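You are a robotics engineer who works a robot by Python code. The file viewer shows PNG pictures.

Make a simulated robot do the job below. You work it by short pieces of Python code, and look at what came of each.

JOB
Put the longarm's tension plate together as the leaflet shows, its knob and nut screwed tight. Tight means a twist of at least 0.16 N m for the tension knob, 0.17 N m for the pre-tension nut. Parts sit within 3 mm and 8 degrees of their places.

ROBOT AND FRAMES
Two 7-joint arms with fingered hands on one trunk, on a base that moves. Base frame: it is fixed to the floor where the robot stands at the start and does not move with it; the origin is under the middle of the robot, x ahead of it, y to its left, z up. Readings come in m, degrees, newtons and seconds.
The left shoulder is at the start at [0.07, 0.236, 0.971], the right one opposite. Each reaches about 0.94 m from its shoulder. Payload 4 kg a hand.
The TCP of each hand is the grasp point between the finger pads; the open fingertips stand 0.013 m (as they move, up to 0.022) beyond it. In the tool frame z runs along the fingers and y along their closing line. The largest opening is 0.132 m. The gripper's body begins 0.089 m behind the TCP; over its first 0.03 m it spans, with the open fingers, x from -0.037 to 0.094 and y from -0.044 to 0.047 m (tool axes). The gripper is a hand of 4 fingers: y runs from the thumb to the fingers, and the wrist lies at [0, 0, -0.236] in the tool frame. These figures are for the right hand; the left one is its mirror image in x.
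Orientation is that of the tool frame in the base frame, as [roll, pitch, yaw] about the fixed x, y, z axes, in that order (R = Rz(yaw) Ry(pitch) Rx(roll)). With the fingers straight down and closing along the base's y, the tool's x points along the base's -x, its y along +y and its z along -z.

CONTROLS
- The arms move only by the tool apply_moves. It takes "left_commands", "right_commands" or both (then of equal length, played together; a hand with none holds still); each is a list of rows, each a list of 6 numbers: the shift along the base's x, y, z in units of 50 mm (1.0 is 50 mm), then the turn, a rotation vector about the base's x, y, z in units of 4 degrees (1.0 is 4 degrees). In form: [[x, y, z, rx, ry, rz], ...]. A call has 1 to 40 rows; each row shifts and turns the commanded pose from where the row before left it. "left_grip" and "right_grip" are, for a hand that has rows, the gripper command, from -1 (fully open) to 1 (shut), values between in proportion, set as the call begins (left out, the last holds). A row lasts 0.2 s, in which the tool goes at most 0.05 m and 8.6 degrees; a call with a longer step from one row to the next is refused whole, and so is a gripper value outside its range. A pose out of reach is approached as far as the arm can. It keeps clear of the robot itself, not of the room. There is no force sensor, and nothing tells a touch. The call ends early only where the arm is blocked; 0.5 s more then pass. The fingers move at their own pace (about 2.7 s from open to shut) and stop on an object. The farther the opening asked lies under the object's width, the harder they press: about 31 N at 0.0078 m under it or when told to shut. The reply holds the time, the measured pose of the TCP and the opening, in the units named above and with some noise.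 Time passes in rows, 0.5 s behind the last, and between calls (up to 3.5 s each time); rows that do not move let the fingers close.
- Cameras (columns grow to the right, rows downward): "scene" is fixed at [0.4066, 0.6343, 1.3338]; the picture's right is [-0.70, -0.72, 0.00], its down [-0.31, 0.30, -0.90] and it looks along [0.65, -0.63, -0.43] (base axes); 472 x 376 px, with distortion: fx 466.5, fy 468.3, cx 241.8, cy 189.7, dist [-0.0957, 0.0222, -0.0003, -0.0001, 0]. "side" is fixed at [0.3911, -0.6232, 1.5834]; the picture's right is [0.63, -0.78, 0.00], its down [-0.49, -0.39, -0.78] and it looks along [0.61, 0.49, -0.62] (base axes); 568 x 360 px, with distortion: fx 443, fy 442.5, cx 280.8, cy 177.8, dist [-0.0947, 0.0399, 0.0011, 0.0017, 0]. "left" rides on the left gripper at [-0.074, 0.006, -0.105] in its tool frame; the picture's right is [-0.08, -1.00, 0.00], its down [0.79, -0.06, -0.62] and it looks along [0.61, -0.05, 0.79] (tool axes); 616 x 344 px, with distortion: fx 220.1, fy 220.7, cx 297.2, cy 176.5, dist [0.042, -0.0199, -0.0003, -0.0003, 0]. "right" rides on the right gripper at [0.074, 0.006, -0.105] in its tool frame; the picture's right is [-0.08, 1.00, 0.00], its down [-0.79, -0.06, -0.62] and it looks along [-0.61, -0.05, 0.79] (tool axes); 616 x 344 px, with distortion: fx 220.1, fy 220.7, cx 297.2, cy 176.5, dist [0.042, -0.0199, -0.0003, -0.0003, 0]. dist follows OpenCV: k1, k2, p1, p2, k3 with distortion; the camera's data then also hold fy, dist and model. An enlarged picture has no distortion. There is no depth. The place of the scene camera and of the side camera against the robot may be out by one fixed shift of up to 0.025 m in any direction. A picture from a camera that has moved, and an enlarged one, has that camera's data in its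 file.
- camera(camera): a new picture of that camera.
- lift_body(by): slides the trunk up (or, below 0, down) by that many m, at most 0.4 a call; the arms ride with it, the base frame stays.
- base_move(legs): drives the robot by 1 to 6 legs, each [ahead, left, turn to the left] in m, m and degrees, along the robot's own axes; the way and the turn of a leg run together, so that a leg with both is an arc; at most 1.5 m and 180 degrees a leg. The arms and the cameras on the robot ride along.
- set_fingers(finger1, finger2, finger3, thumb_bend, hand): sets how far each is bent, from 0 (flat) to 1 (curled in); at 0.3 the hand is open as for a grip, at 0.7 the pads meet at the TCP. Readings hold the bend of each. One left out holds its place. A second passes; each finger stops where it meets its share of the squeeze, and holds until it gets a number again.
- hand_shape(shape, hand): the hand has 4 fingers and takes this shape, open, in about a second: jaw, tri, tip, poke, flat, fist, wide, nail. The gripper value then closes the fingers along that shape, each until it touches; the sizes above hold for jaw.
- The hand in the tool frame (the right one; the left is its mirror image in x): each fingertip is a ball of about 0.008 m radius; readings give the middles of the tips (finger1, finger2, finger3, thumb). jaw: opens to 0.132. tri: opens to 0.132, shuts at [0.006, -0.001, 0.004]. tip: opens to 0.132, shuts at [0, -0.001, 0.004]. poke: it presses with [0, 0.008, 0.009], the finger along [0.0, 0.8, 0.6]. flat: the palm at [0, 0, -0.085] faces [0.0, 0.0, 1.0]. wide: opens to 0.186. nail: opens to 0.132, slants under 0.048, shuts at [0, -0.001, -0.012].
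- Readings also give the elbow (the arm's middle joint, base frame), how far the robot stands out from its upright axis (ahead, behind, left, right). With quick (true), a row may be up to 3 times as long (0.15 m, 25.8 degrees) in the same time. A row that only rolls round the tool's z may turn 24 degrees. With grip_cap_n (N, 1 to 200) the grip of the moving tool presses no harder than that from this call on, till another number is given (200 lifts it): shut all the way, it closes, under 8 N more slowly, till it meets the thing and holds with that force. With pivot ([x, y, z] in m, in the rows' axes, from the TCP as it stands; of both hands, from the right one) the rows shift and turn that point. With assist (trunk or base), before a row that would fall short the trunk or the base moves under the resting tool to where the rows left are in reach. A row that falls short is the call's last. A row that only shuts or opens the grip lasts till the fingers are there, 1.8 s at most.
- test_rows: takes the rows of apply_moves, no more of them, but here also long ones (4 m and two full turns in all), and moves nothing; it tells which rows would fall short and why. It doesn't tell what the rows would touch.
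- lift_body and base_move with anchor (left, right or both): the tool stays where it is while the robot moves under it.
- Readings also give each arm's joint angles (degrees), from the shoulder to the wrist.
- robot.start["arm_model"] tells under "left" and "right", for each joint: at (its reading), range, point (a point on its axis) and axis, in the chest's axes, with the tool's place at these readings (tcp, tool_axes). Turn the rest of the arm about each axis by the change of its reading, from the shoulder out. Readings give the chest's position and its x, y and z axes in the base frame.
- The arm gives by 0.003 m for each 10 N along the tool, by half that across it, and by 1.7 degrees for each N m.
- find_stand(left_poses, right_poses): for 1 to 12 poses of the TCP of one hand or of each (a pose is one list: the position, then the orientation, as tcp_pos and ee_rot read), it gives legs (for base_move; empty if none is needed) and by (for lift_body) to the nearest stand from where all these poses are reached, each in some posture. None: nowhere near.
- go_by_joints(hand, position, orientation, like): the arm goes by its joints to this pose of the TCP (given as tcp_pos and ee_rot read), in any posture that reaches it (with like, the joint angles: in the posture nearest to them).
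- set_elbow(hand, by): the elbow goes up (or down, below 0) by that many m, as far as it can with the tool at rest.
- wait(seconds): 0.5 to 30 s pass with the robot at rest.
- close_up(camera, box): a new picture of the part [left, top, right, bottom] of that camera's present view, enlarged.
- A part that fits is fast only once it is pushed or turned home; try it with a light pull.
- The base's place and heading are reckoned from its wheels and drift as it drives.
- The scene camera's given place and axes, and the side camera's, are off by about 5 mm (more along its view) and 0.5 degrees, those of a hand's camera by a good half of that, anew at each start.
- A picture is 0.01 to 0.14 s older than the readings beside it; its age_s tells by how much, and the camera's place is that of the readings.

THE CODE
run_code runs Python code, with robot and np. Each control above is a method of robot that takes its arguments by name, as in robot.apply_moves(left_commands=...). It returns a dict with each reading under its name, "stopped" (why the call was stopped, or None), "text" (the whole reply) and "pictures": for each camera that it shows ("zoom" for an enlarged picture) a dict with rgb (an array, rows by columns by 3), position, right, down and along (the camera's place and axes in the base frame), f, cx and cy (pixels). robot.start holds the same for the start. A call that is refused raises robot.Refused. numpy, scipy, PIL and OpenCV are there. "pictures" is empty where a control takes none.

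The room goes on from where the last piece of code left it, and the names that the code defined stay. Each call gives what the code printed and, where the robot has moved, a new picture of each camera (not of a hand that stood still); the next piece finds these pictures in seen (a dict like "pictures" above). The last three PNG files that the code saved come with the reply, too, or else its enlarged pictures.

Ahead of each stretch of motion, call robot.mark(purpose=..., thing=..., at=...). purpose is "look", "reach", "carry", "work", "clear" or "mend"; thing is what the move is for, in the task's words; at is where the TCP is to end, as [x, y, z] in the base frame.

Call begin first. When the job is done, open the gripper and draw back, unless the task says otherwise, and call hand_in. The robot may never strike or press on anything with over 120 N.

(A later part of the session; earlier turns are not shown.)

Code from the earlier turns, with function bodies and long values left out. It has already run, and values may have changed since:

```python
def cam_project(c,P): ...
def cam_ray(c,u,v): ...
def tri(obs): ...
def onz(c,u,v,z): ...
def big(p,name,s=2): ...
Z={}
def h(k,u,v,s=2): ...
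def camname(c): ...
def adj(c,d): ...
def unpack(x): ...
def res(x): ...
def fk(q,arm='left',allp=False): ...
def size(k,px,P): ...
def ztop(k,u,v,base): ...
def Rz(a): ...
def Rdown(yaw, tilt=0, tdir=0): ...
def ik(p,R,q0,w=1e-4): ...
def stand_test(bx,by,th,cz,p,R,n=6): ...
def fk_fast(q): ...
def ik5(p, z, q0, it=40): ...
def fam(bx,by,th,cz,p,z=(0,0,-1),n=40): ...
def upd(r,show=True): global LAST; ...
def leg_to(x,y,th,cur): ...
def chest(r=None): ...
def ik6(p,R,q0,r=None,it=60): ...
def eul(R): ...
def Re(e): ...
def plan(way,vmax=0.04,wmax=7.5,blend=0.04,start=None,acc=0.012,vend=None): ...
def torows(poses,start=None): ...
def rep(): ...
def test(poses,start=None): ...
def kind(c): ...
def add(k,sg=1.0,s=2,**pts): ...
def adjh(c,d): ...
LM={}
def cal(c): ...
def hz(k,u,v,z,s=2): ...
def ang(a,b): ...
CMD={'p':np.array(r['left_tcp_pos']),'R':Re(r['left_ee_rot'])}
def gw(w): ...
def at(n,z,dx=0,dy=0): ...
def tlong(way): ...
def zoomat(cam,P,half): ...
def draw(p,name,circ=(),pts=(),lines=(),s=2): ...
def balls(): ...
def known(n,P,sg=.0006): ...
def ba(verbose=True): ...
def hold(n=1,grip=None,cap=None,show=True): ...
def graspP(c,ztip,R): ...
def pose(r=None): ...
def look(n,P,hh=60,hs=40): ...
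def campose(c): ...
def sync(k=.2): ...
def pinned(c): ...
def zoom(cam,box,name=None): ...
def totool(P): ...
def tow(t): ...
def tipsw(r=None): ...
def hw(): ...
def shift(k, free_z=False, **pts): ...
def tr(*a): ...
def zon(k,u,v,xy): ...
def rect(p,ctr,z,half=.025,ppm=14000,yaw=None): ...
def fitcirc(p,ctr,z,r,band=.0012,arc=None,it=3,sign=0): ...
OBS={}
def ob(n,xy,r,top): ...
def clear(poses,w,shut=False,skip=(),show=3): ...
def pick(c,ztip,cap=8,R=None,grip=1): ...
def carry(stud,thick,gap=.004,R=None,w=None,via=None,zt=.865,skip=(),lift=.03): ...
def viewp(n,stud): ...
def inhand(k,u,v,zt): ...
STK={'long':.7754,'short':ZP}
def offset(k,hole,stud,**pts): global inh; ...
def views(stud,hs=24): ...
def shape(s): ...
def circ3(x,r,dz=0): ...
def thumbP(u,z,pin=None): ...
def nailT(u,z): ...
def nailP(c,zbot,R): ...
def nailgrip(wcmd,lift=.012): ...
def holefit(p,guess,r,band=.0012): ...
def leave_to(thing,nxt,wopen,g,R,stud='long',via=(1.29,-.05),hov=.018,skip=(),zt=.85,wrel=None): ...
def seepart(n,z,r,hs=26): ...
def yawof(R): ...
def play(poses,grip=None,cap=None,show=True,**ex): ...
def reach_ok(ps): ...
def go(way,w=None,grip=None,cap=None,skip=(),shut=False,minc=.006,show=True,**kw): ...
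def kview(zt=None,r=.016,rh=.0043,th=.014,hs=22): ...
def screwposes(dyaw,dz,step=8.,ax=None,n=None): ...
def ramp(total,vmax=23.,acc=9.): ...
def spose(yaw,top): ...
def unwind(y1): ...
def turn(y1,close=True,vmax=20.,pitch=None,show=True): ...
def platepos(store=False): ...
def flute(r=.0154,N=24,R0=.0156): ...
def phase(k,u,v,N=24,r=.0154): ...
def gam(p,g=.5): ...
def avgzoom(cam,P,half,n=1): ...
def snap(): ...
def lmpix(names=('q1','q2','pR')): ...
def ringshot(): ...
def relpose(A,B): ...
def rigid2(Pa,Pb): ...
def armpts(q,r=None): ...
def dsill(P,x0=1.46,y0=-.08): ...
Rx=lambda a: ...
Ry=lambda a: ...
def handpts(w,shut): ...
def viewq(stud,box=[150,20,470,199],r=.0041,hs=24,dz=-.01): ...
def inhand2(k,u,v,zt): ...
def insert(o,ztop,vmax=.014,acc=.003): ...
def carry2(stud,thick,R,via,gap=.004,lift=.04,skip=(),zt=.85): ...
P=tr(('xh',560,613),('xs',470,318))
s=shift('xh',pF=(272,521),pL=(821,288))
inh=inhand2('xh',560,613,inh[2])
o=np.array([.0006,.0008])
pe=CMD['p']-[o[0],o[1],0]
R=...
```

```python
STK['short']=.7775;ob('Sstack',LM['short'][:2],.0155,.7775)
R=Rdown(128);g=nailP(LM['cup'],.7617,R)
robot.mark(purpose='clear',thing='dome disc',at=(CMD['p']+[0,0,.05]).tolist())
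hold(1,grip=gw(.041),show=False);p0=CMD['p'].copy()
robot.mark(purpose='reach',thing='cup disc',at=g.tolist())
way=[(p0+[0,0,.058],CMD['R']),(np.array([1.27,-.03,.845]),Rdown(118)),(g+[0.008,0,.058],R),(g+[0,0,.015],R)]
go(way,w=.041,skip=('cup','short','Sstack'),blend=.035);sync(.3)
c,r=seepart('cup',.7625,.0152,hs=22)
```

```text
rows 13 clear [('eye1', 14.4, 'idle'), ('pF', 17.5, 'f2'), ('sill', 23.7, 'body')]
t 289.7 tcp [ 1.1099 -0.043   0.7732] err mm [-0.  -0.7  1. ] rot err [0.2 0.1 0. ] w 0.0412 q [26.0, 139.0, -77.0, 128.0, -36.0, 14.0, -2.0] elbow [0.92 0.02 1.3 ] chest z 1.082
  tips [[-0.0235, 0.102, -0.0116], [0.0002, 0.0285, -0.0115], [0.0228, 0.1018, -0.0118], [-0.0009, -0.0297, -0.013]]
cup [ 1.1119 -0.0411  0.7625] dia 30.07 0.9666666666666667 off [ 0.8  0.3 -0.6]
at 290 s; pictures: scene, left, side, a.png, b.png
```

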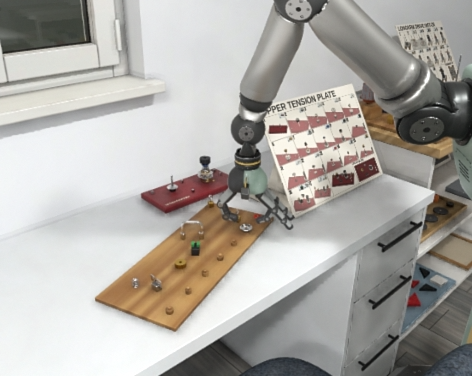

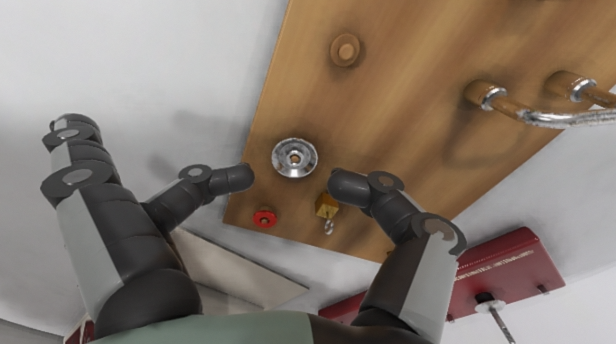

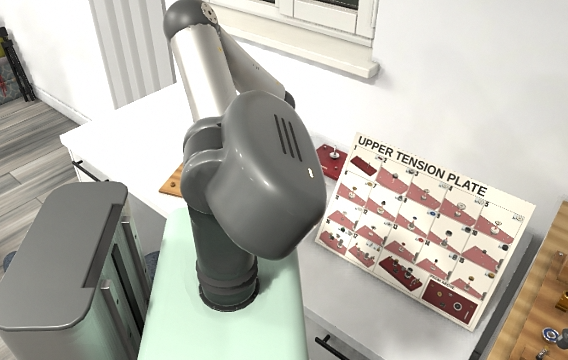

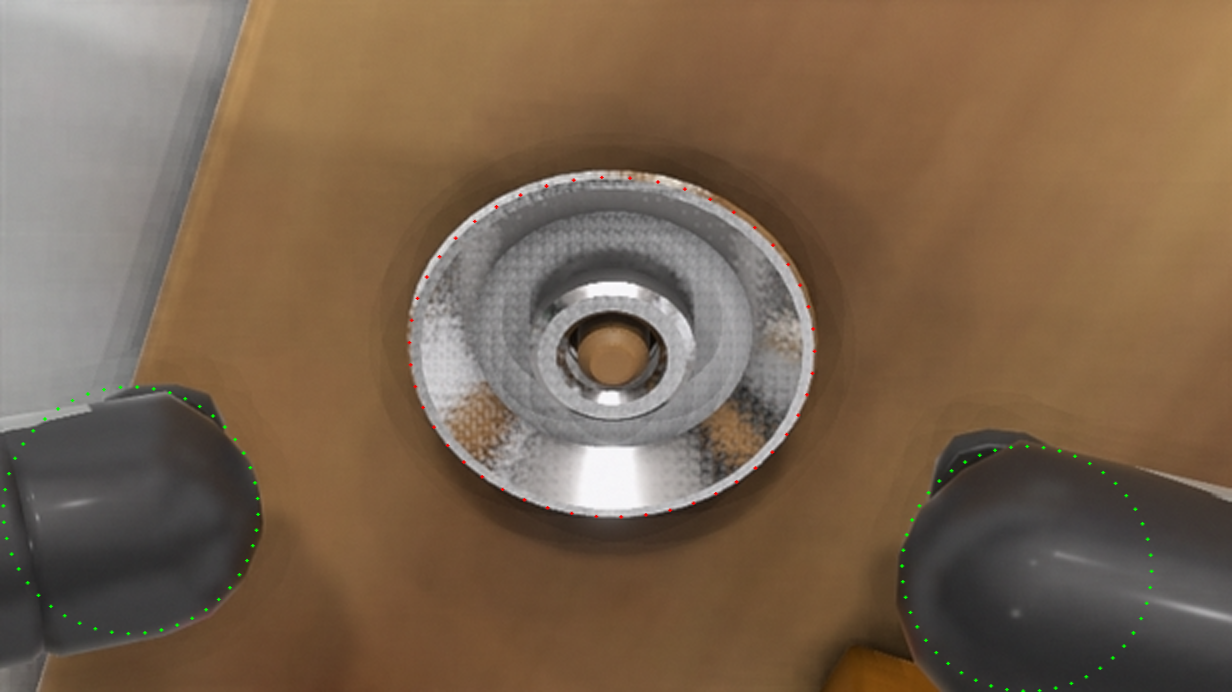

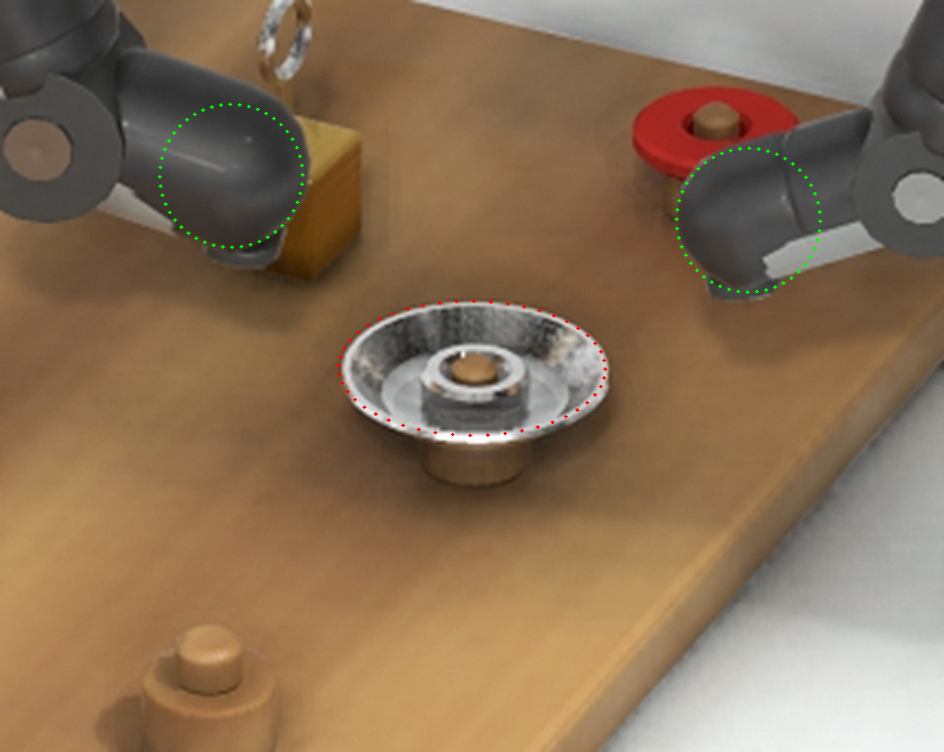

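```python
LM['cup']=c.copy();R=CMD['R'];g=nailP(c,.7612,R)
ps=plan([(g+[0,0,.006],R),(g,R)],acc=.006);assert reach_ok(ps);play(ps)
robot.mark(purpose='carry',thing='cup disc',at=[1.4014,-.0337,.777])
ok=nailgrip(.016);print(ok);rep()
inh=np.array([.0005,-.002,-.0052])
a,b=look('w',hw(),70,22);cs=[(hw(),.0042,'h',(255,0,0)),(hw(),.015,'h',(0,255,0))];draw(a,'a.png',cs);draw(b,'b.png',cs)
```

```text
t 290.5 tcp [ 1.1122 -0.0426  0.7573] err mm [ 1.5 -0.6  0.6] rot err [0.1 0.2 0. ] w 0.0412 q [26.0, 136.0, -79.0, 127.0, -35.0, 12.0, -2.0] elbow [0.94 0.02 1.29] chest z 1.082
  tips [[-0.0235, 0.102, -0.0116], [0.0002, 0.0285, -0.0115], [0.0228, 0.1018, -0.0118], [-0.0009, -0.0297, -0.013]]
t 293.2 tcp [ 1.1121 -0.0426  0.7576] err mm [ 1.4 -0.6  0.9] rot err [0.1 0.2 0. ] w 0.0216 q [26.0, 136.0, -79.0, 127.0, -35.0, 12.0, -2.0] elbow [0.94 0.02 1.29] chest z 1.082
  tips [[-0.0229, 0.0883, -0.0025], [0.0006, 0.0184, -0.0114], [0.0229, 0.0829, 0.0019], [-0.0001, -0.0222, -0.0123]]
widths 0.0216 0.0212
True
t 294.9 tcp [ 1.1125 -0.0434  0.7675] err mm [ 1.8 -1.4 -1.2] rot err [0.1 0.2 0. ] w 0.0212 q [26.0, 138.0, -78.0, 128.0, -35.0, 13.0, -2.0] elbow [0.93 0.01 1.3 ] chest z 1.082
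  tips [[-0.0223, 0.0825, 0.0011], [0.0006, 0.0184, -0.0114], [0.0231, 0.0819, 0.0009], [-0.0001, -0.0222, -0.0123]]
at 295 s; pictures: scene, left, side, a.png, b.png
```

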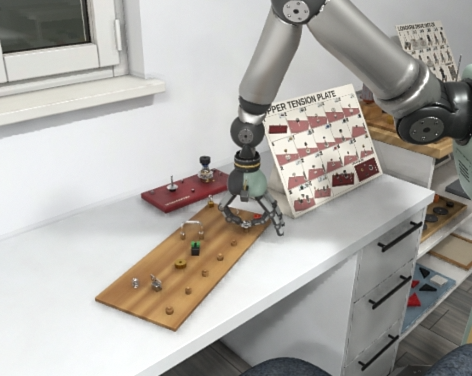

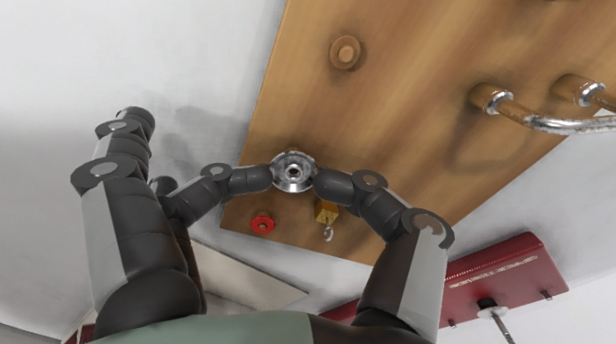

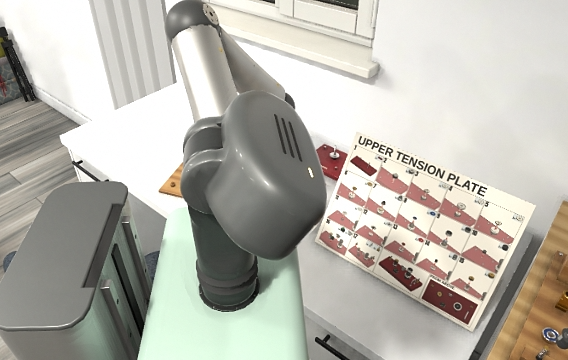

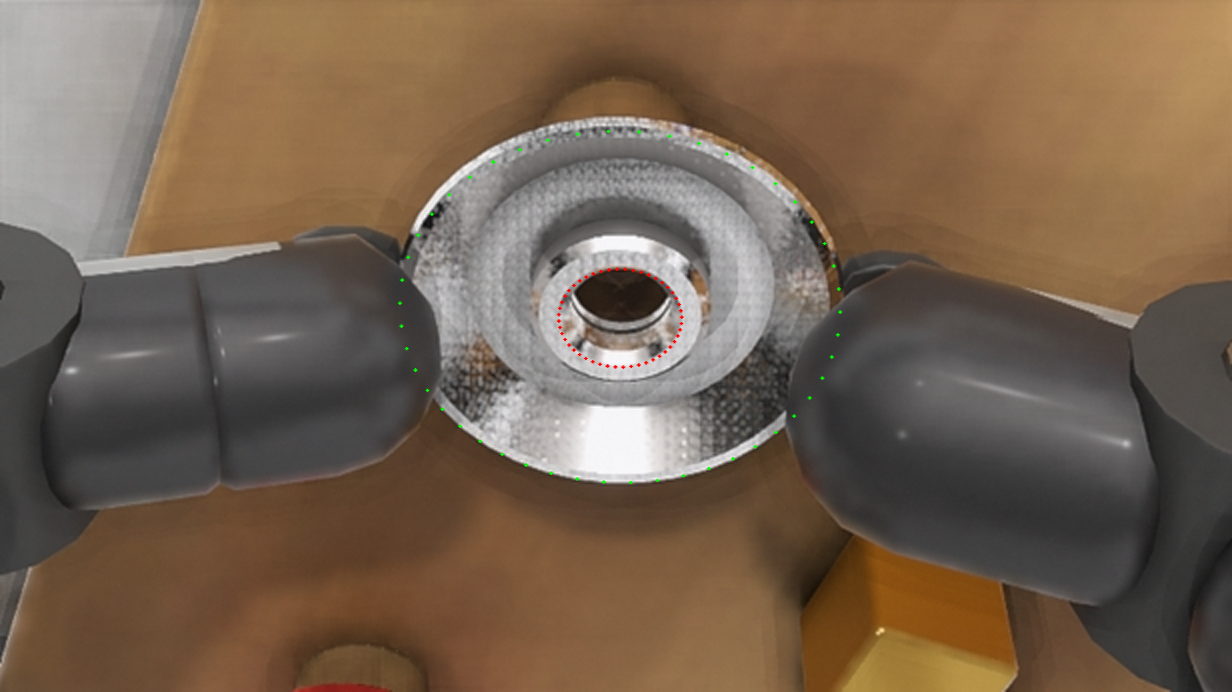

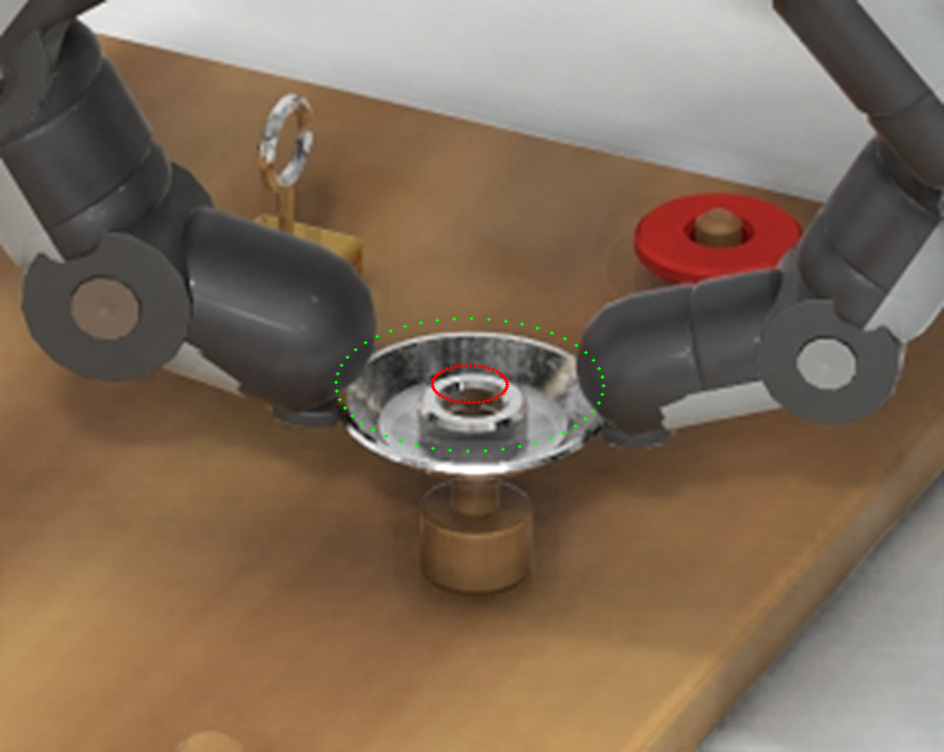

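```python
del OBS['cup'];ob('ped_cup',LM['cup'][:2],.007,.763)
inh=inhand2('wh',620,316,-.0047);print(inh)
carry2('short',.004,Rdown(116),(1.26,-.03),gap=.004,lift=.045)
viewq('short',r=.0042)
Z['y']=zoomat('left',hw(),52);draw(gam(Z['y'],.7),'c.png',[(LM['short'],.0025,'h',(255,255,0)),(hw(),.0042,'h',(255,0,0))])
```

```text
[ 0.00065148 -0.00201827 -0.0047    ]
rows 12 clear [('ped_cup', 19.0, 'f2'), ('sill', 22.7, 'body'), ('eye2', 26.5, 'th')]
t 297.8 tcp [ 1.4002 -0.0332  0.8111] err mm [ 0.9  0.8 -0.4] rot err [ 0.1  0.  -0. ] w 0.0209 q [-26.0, 120.0, -34.0, 62.0, -40.0, 50.0, -21.0] elbow [ 1.1  -0.09  1.21] chest z 1.0802
  tips [[-0.0223, 0.0825, 0.0011], [0.0006, 0.0184, -0.0114], [0.0231, 0.0819, 0.0009], [-0.0001, -0.0222, -0.0123]]
at 298 s; pictures: scene, left, side, a.png, b.png, c.png
```

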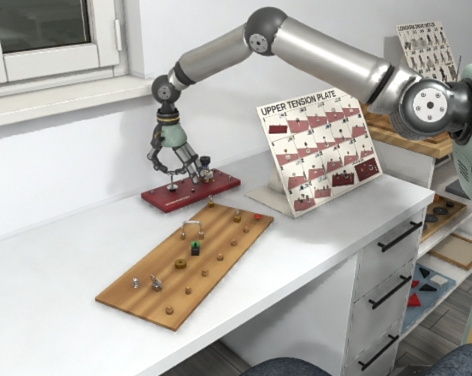

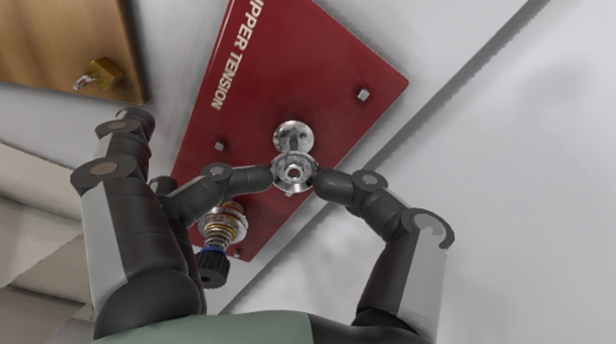

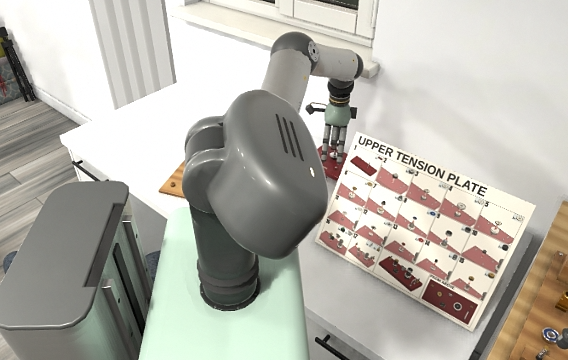

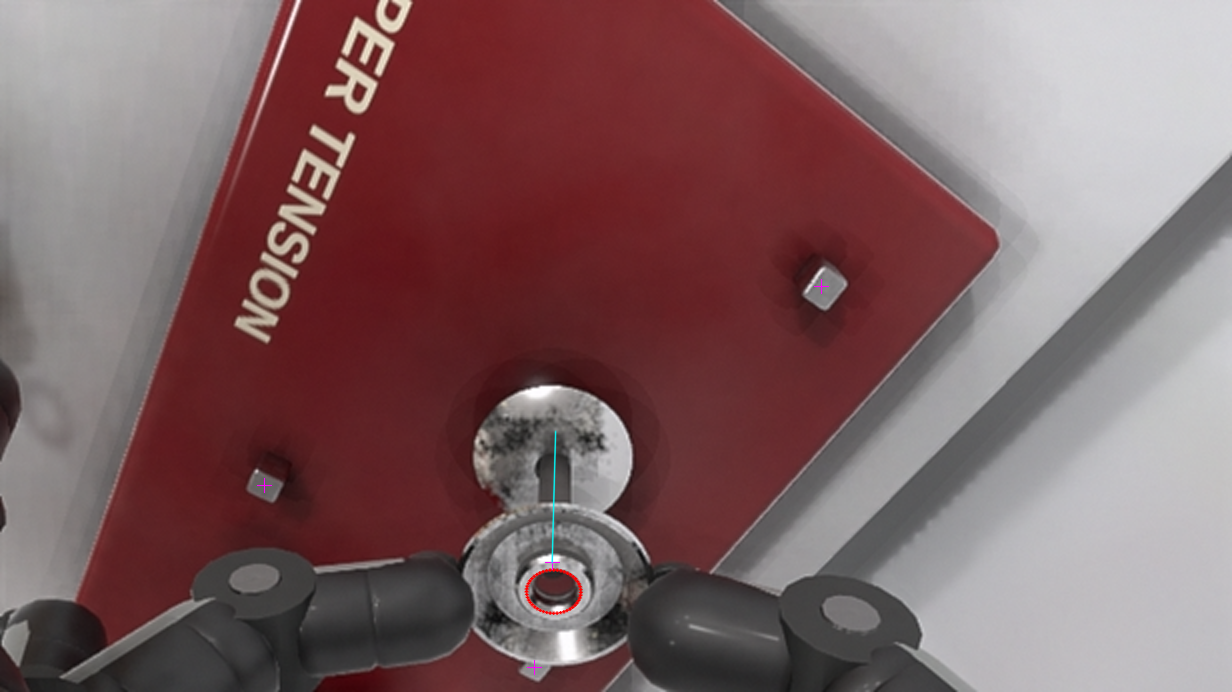

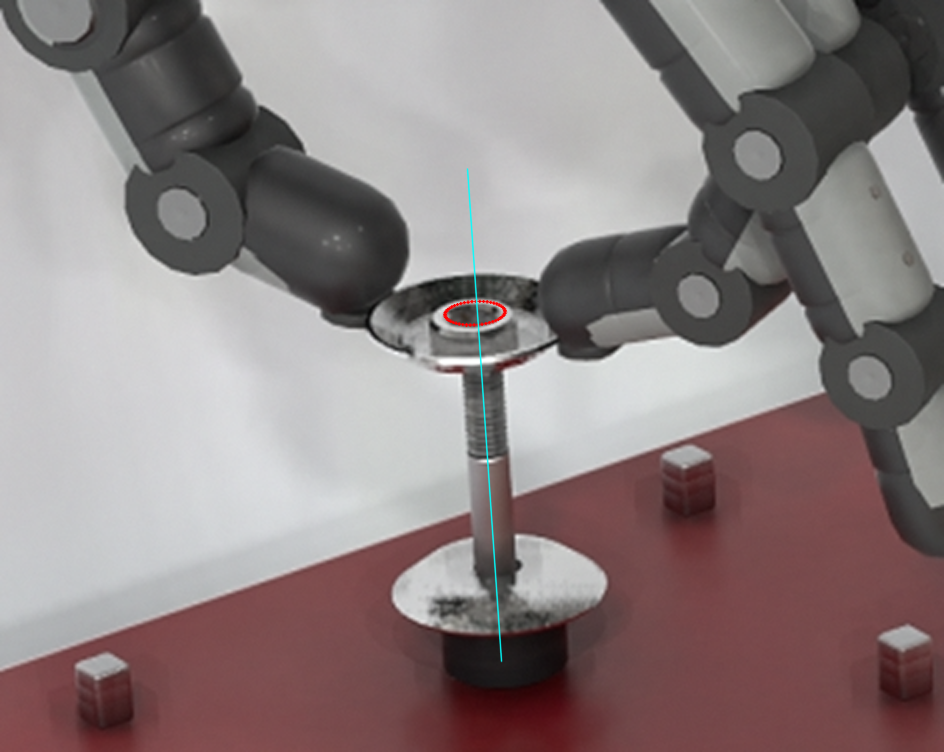

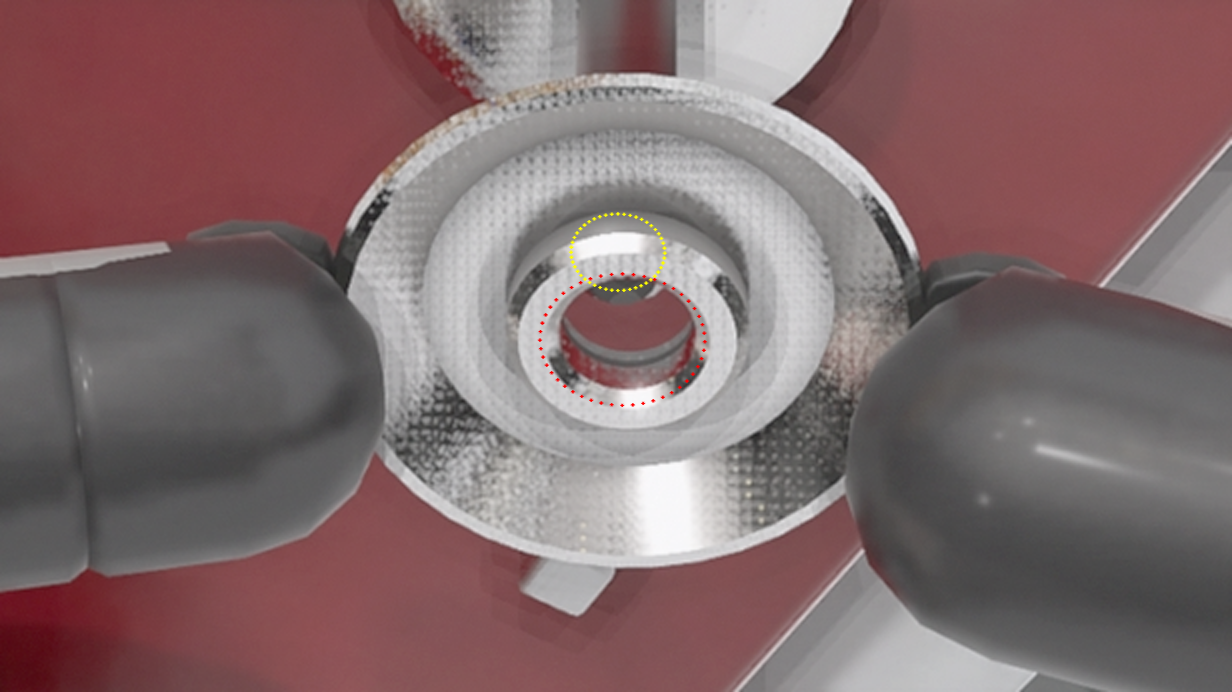

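```python
insert(np.array([0,.00065]),.7775+.004+.0008);views('short')
```

```text
t 299.6 tcp [ 1.4022 -0.0346  0.7774] err mm [ 2.6 -0.2 -0.2] rot err [ 0.1  0.  -0. ] w 0.0209 q [-30.0, 117.0, -31.0, 62.0, -38.0, 48.0, -20.0] elbow [ 1.11 -0.09  1.2 ] chest z 1.0802
  tips [[-0.0223, 0.0825, 0.0011], [0.0006, 0.0184, -0.0114], [0.0231, 0.0819, 0.0009], [-0.0001, -0.0222, -0.0123]]
at 300 s; pictures: scene, left, side, a.png, b.png
```

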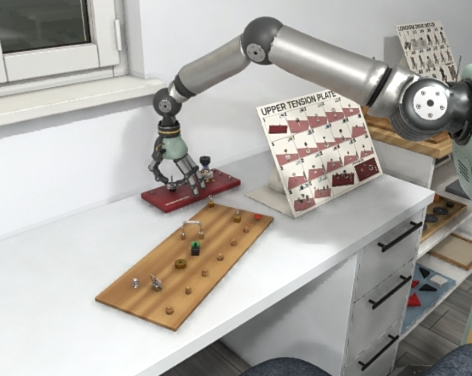

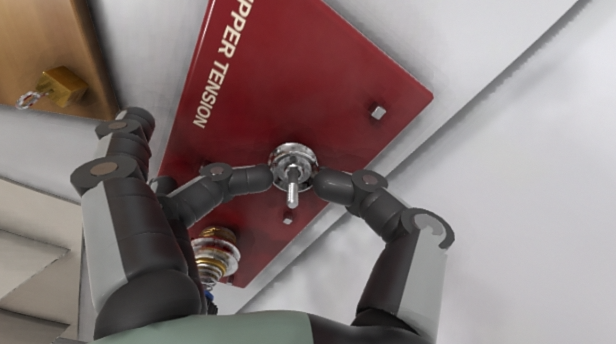

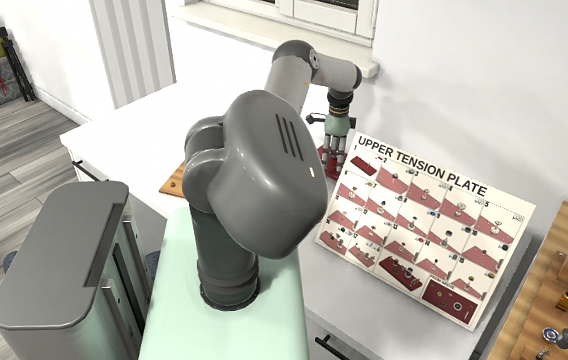

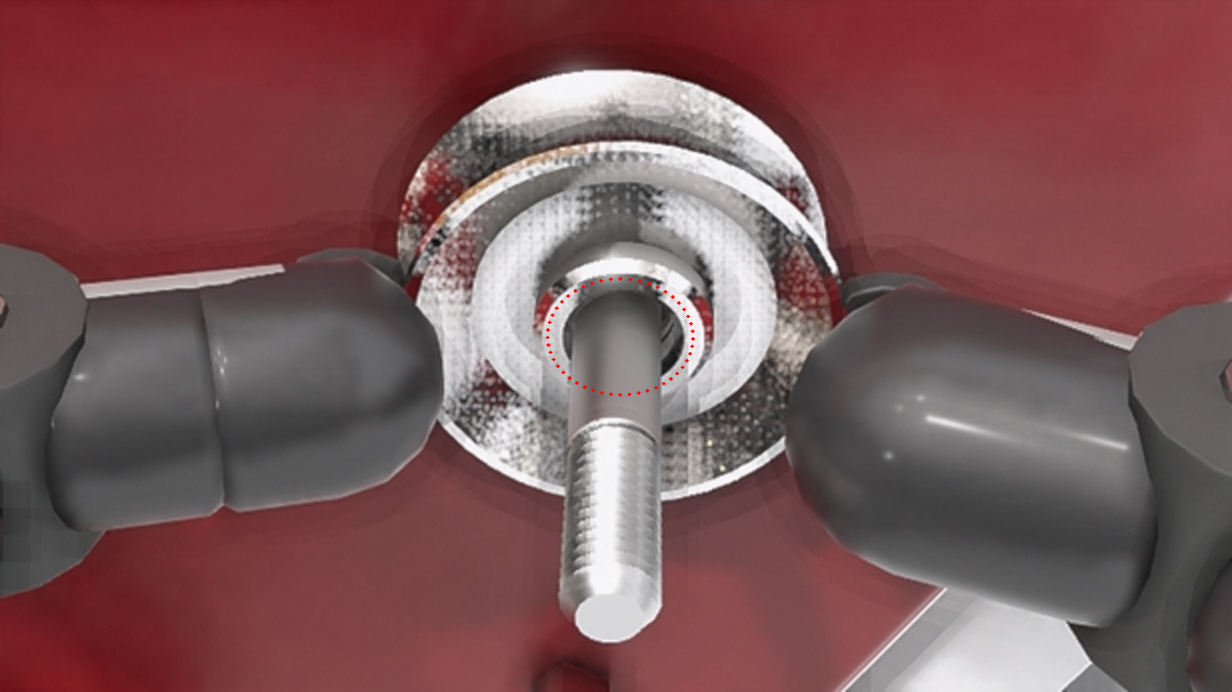

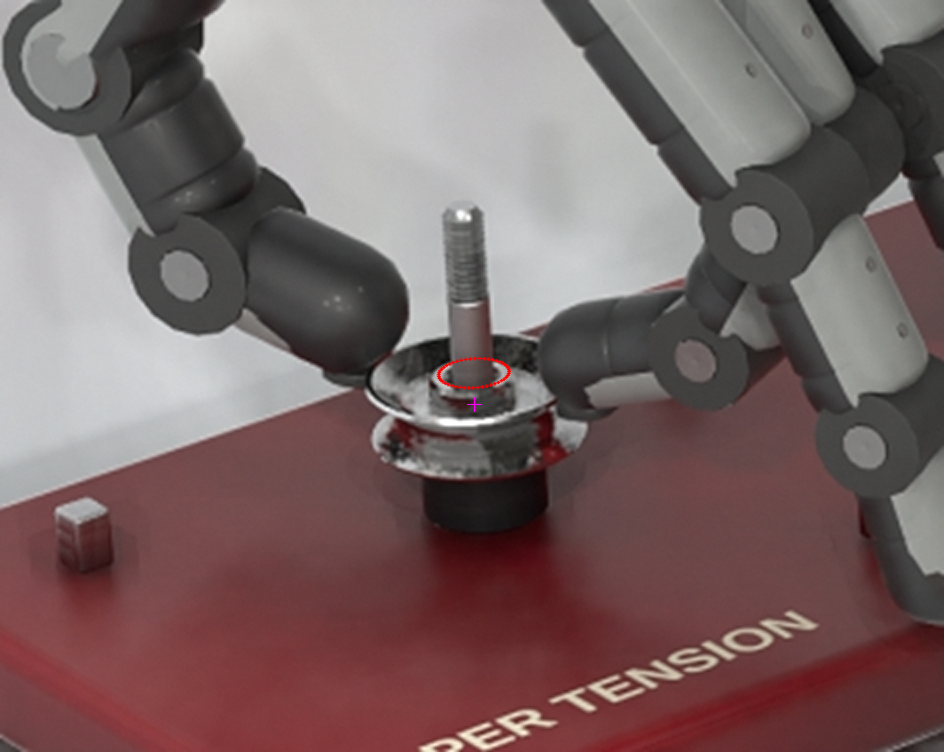

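```python
STK['short']=.7813;ob('Sstack',LM['short'][:2],.0155,.7815)
R=Rdown(97);g=nailP(LM['red'],.7585,R)
robot.mark(purpose='clear',thing='cup disc',at=(CMD['p']+[0,0,.05]).tolist())
hold(1,grip=gw(.041),show=False);p0=CMD['p'].copy()
robot.mark(purpose='reach',thing='red washer',at=g.tolist())
way=[(p0+[0,0,.052],CMD['R']),(np.array([1.27,-.065,.842]),Rdown(106)),(g+[0.008,0,.06],R),(g+[0,0,.015],R)]
ps=plan(way,blend=.035);print(clear(ps,.04,False,('red','short','Sstack')),reach_ok(ps))
play(ps[:4],show=False) if False else None
go(way,w=.035,grip=gw(.036),skip=('red','short','Sstack'),blend=.035);sync(.3)
c,r=seepart('red',.761,.010,hs=22)
```

```text
[('eye1', 15.3, 'idle'), ('eye2', 21.3, 'th'), ('pF', 21.5, 'f2')] True
rows 13 clear [('eye1', 15.3, 'idle'), ('eye2', 21.1, 'th'), ('pF', 22.1, 'f2')]
t 305.5 tcp [ 1.1307 -0.1027  0.7687] err mm [-1.6  0.4 -0.3] rot err [0.1 0.1 0.1] w 0.0361 q [24.0, 133.0, -66.0, 129.0, -41.0, 11.0, -23.0] elbow [0.96 0.01 1.28] chest z 1.0809
  tips [[-0.0227, 0.1013, -0.01], [-0.0001, 0.0262, -0.0109], [0.0234, 0.1031, -0.0118], [-0.0001, -0.0271, -0.0134]]
red [ 1.1363 -0.1049  0.761 ] dia 20.26 0.8777777777777778 off [ 2.5 -2.  -2. ]
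at 306 s; pictures: scene, left, side, a.png, b.png
```

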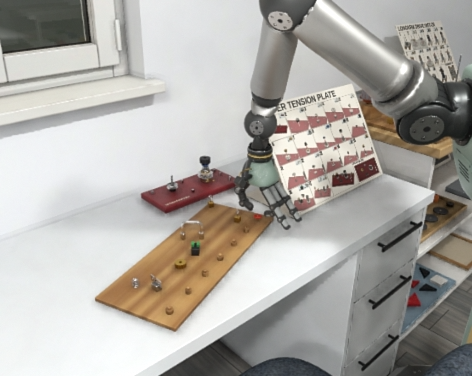

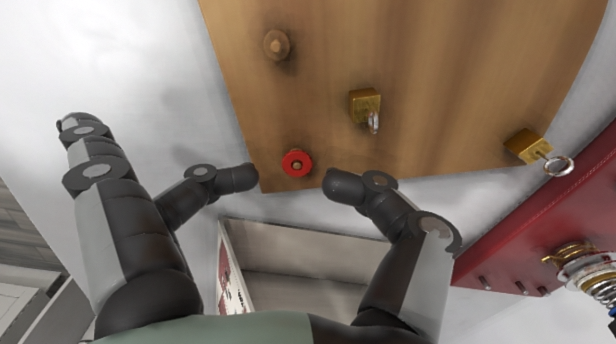

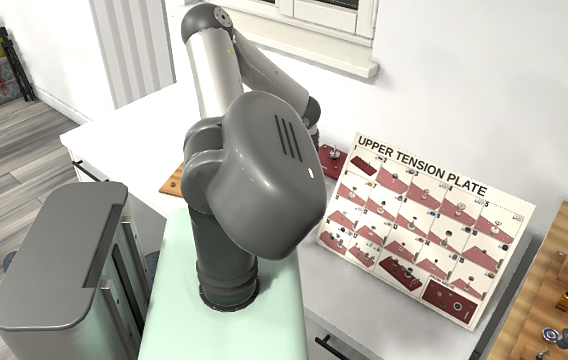

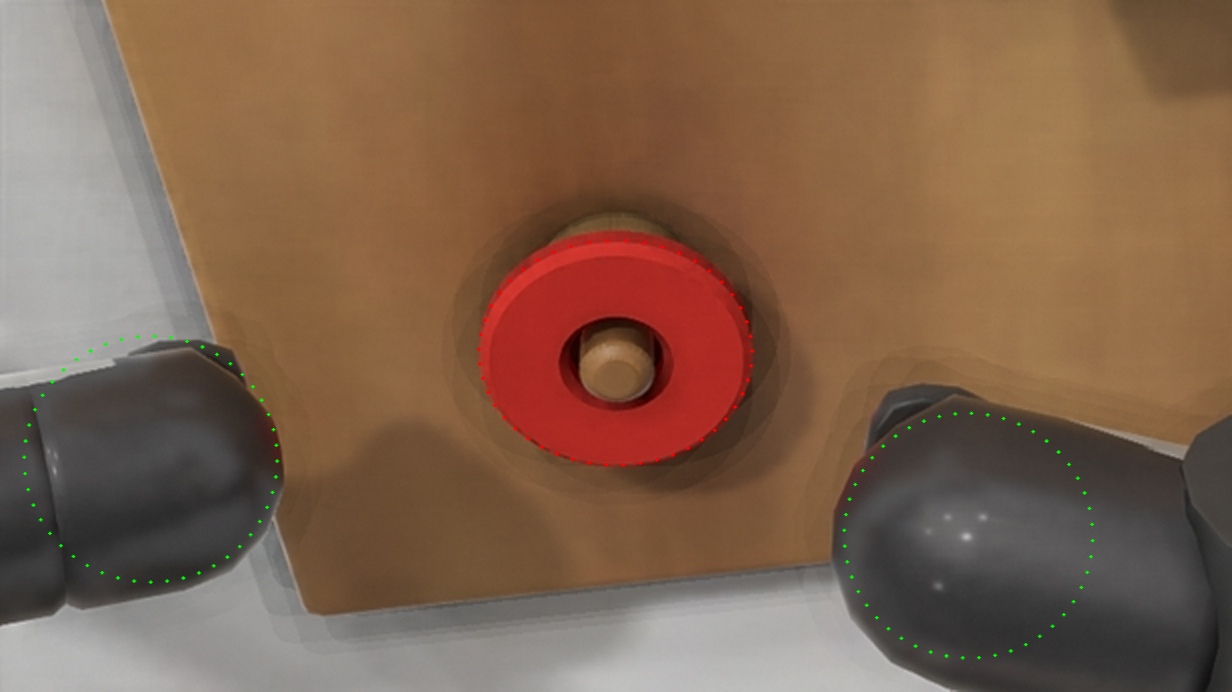

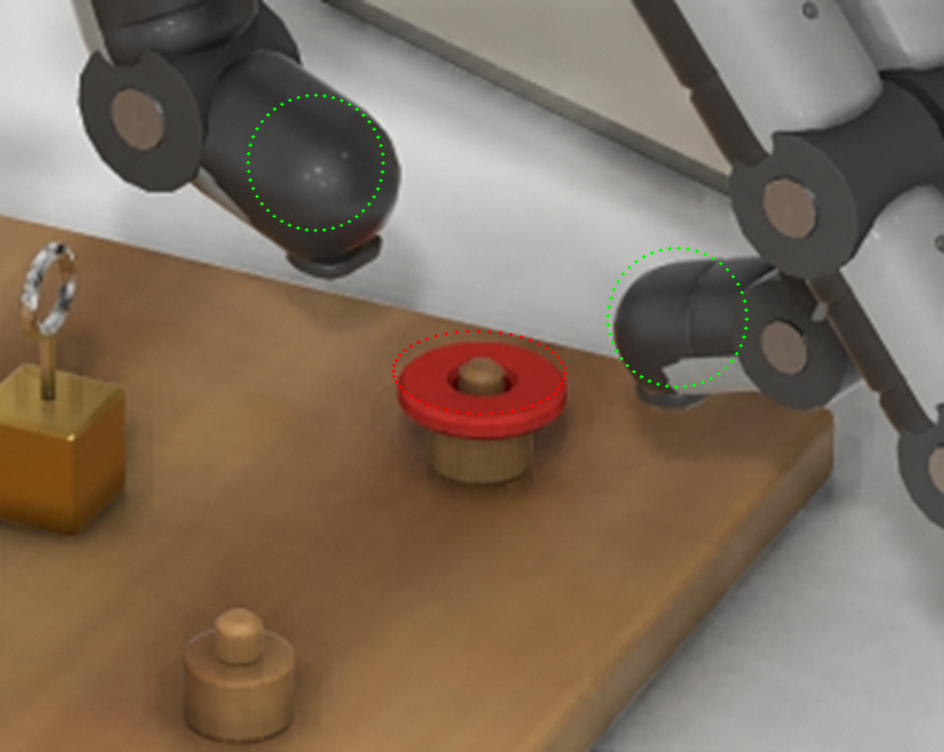

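```python
c=hz('wh',615,362,.7615);print(c);LM['red']=c.copy();R=CMD['R'];g=nailP(c,.7588,R)
ps=plan([(g+[0,0,.006],R),(g,R)],acc=.006);assert reach_ok(ps);play(ps)
robot.mark(purpose='carry',thing='red washer',at=[1.4014,-.0337,.78])
ok=nailgrip(.006);print(ok);rep()
inh=np.array([.0005,-.0025,-.0058])
a,b=look('w',hw(),60,22);cs=[(hw(),.0042,'h',(255,255,0)),(hw(),.0095,'h',(0,255,0))];draw(a,'a.png',cs);draw(b,'b.png',cs)
```

```text
[ 1.13627796 -0.10497957  0.7615    ]
t 306.5 tcp [ 1.1352 -0.1054  0.753 ] err mm [ 0.4 -0.2 -1.3] rot err [ 0.1 -0.   0.1] w 0.0361 q [23.0, 131.0, -66.0, 128.0, -40.0, 10.0, -23.0] elbow [0.97 0.01 1.27] chest z 1.081
  tips [[-0.0227, 0.1013, -0.01], [-0.0001, 0.0262, -0.0109], [0.0234, 0.1031, -0.0118], [-0.0001, -0.0271, -0.0134]]
t 308.5 tcp [ 1.1338 -0.105   0.7548] err mm [-1.   0.2  0.5] rot err [ 0.1 -0.   0.1] w 0.0124 q [23.0, 131.0, -66.0, 128.0, -41.0, 10.0, -23.0] elbow [0.97 0.01 1.27] chest z 1.081
  tips [[-0.0232, 0.0885, -0.001], [-0.0002, 0.0126, -0.0107], [0.0234, 0.088, -0.0015], [0.0004, -0.0193, -0.0129]]
widths 0.0124 0.0119
True
t 309.6 tcp [ 1.1367 -0.1058  0.7654] err mm [ 1.9 -0.6 -0.9] rot err [ 0.1 -0.   0.1] w 0.0119 q [23.0, 132.0, -65.0, 128.0, -41.0, 11.0, -23.0] elbow [0.97 0.01 1.28] chest z 1.0809
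  tips [[-0.0232, 0.0885, -0.001], [-0.0002, 0.0126, -0.0107], [0.0234, 0.088, -0.0015], [0.0001, -0.0195, -0.0122]]
at 310 s; pictures: scene, left, side, a.png, b.png
```

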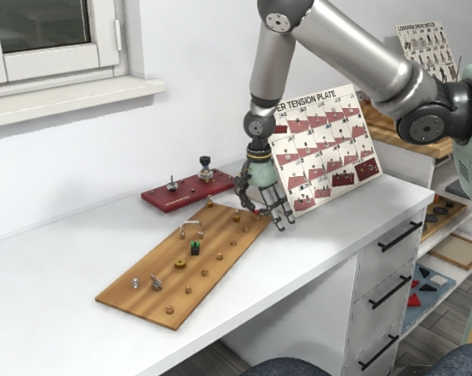

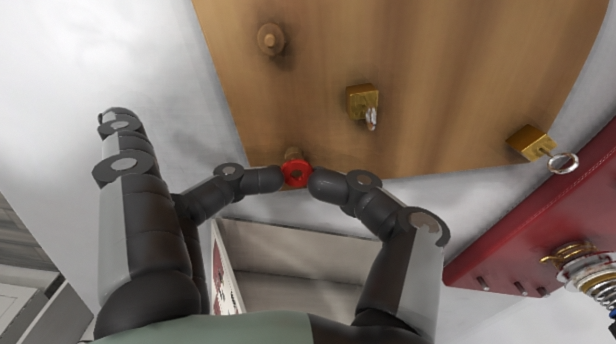

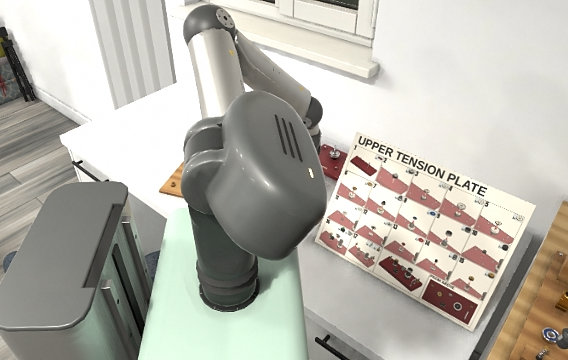

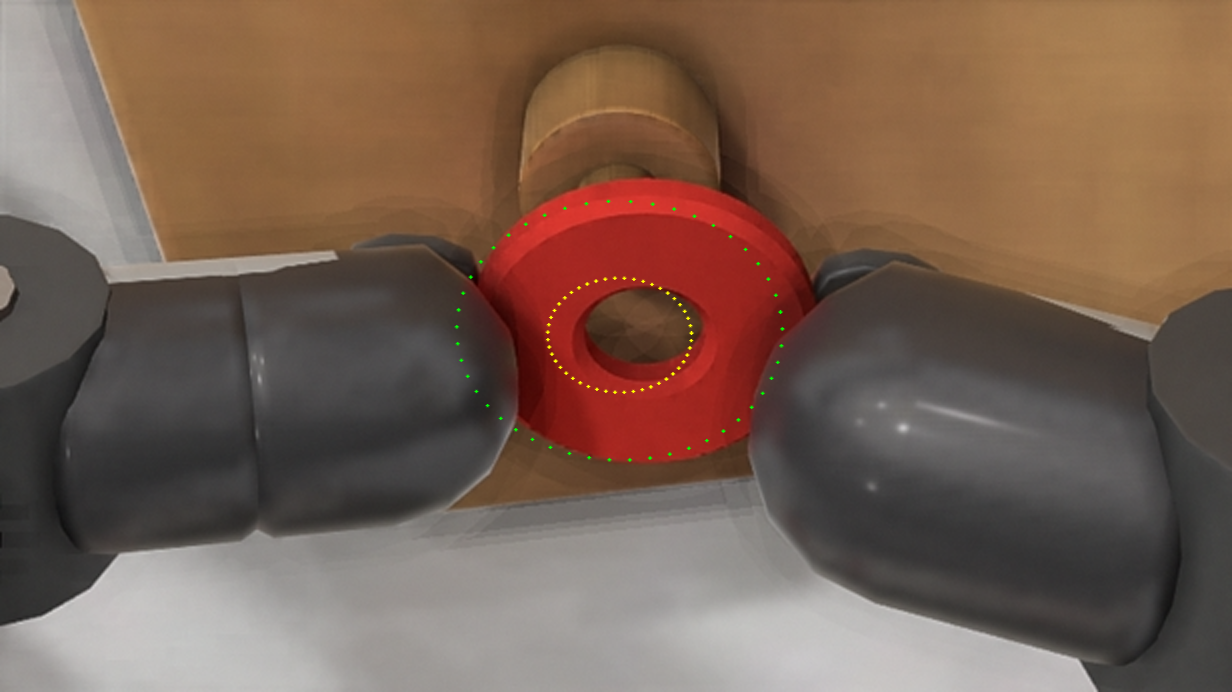

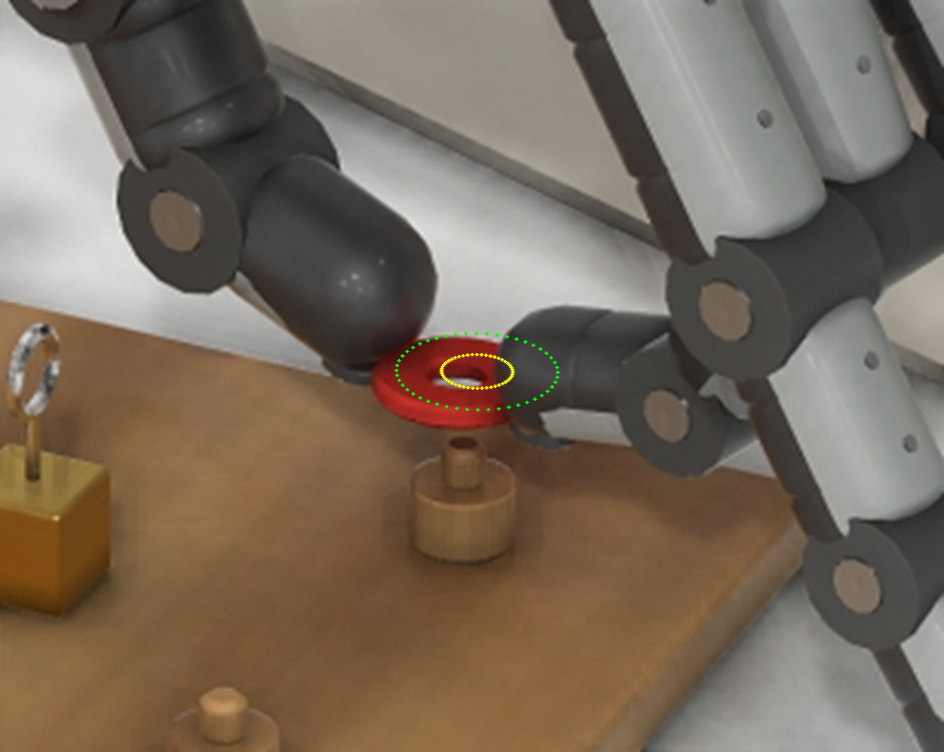

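```python
inh=inhand2('wh',643,340,-.0058);print(inh)
Z['d']=zoomat('scene',at('short',.785),16);draw(Z['d'],'a.png')
Z['e']=zoomat('side',at('short',.785),20);draw(Z['e'],'b.png')
```

```text
[ 0.00068836 -0.00391257 -0.0058    ]
at 310 s; pictures: a.png, b.png
```

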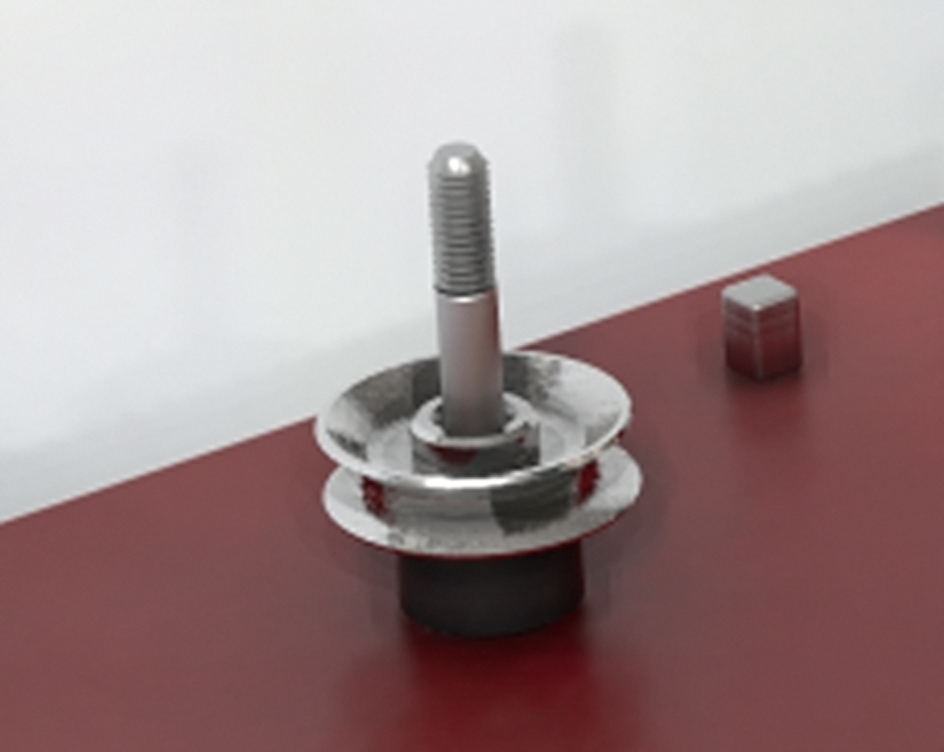

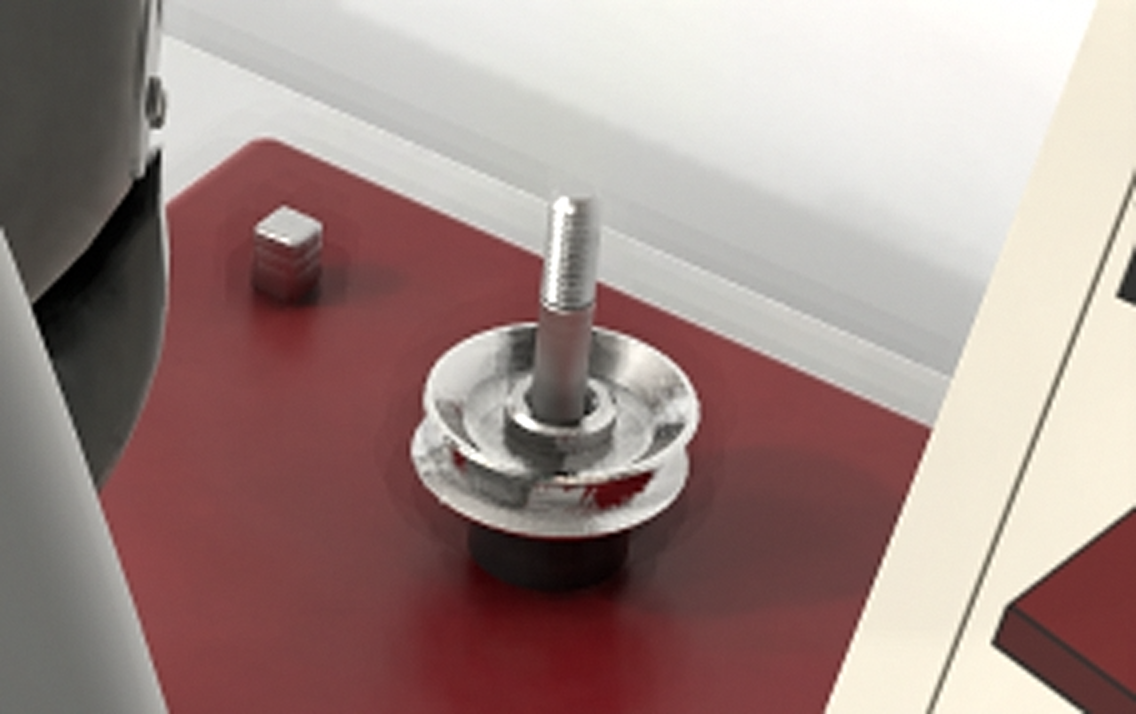

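```python
del OBS['red'];ob('ped_red',LM['red'][:2],.007,.763)
print(zon('d',471,418,LM['short']))
carry2('short',.003,Rdown(116),(1.27,-.06),gap=.004,lift=.05)
viewq('short',r=.0042)
Z['y']=zoomat('left',hw(),52);draw(gam(Z['y'],.7),'c.png',[(LM['short'],.0025,'h',(255,255,0)),(hw(),.0042,'h',(0,255,0))])
```

```text
[ 1.40154976 -0.03348801  0.78037464]
rows 12 clear [('ped_red', 14.7, 'f2'), ('eye2', 23.7, 'th'), ('sill', 24.4, 'body')]
t 312.5 tcp [ 1.3999 -0.0344  0.8099] err mm [2.3 0.4 0.5] rot err [ 0.2 -0.1 -0. ] w 0.0118 q [-25.0, 117.0, -29.0, 60.0, -48.0, 47.0, -28.0] elbow [ 1.1  -0.08  1.2 ] chest z 1.0807
  tips [[-0.0232, 0.0885, -0.001], [0.0, 0.0102, -0.0104], [0.0234, 0.088, -0.0015], [0.0001, -0.0195, -0.0122]]
at 312 s; pictures: scene, left, side, a.png, b.png, c.png
```

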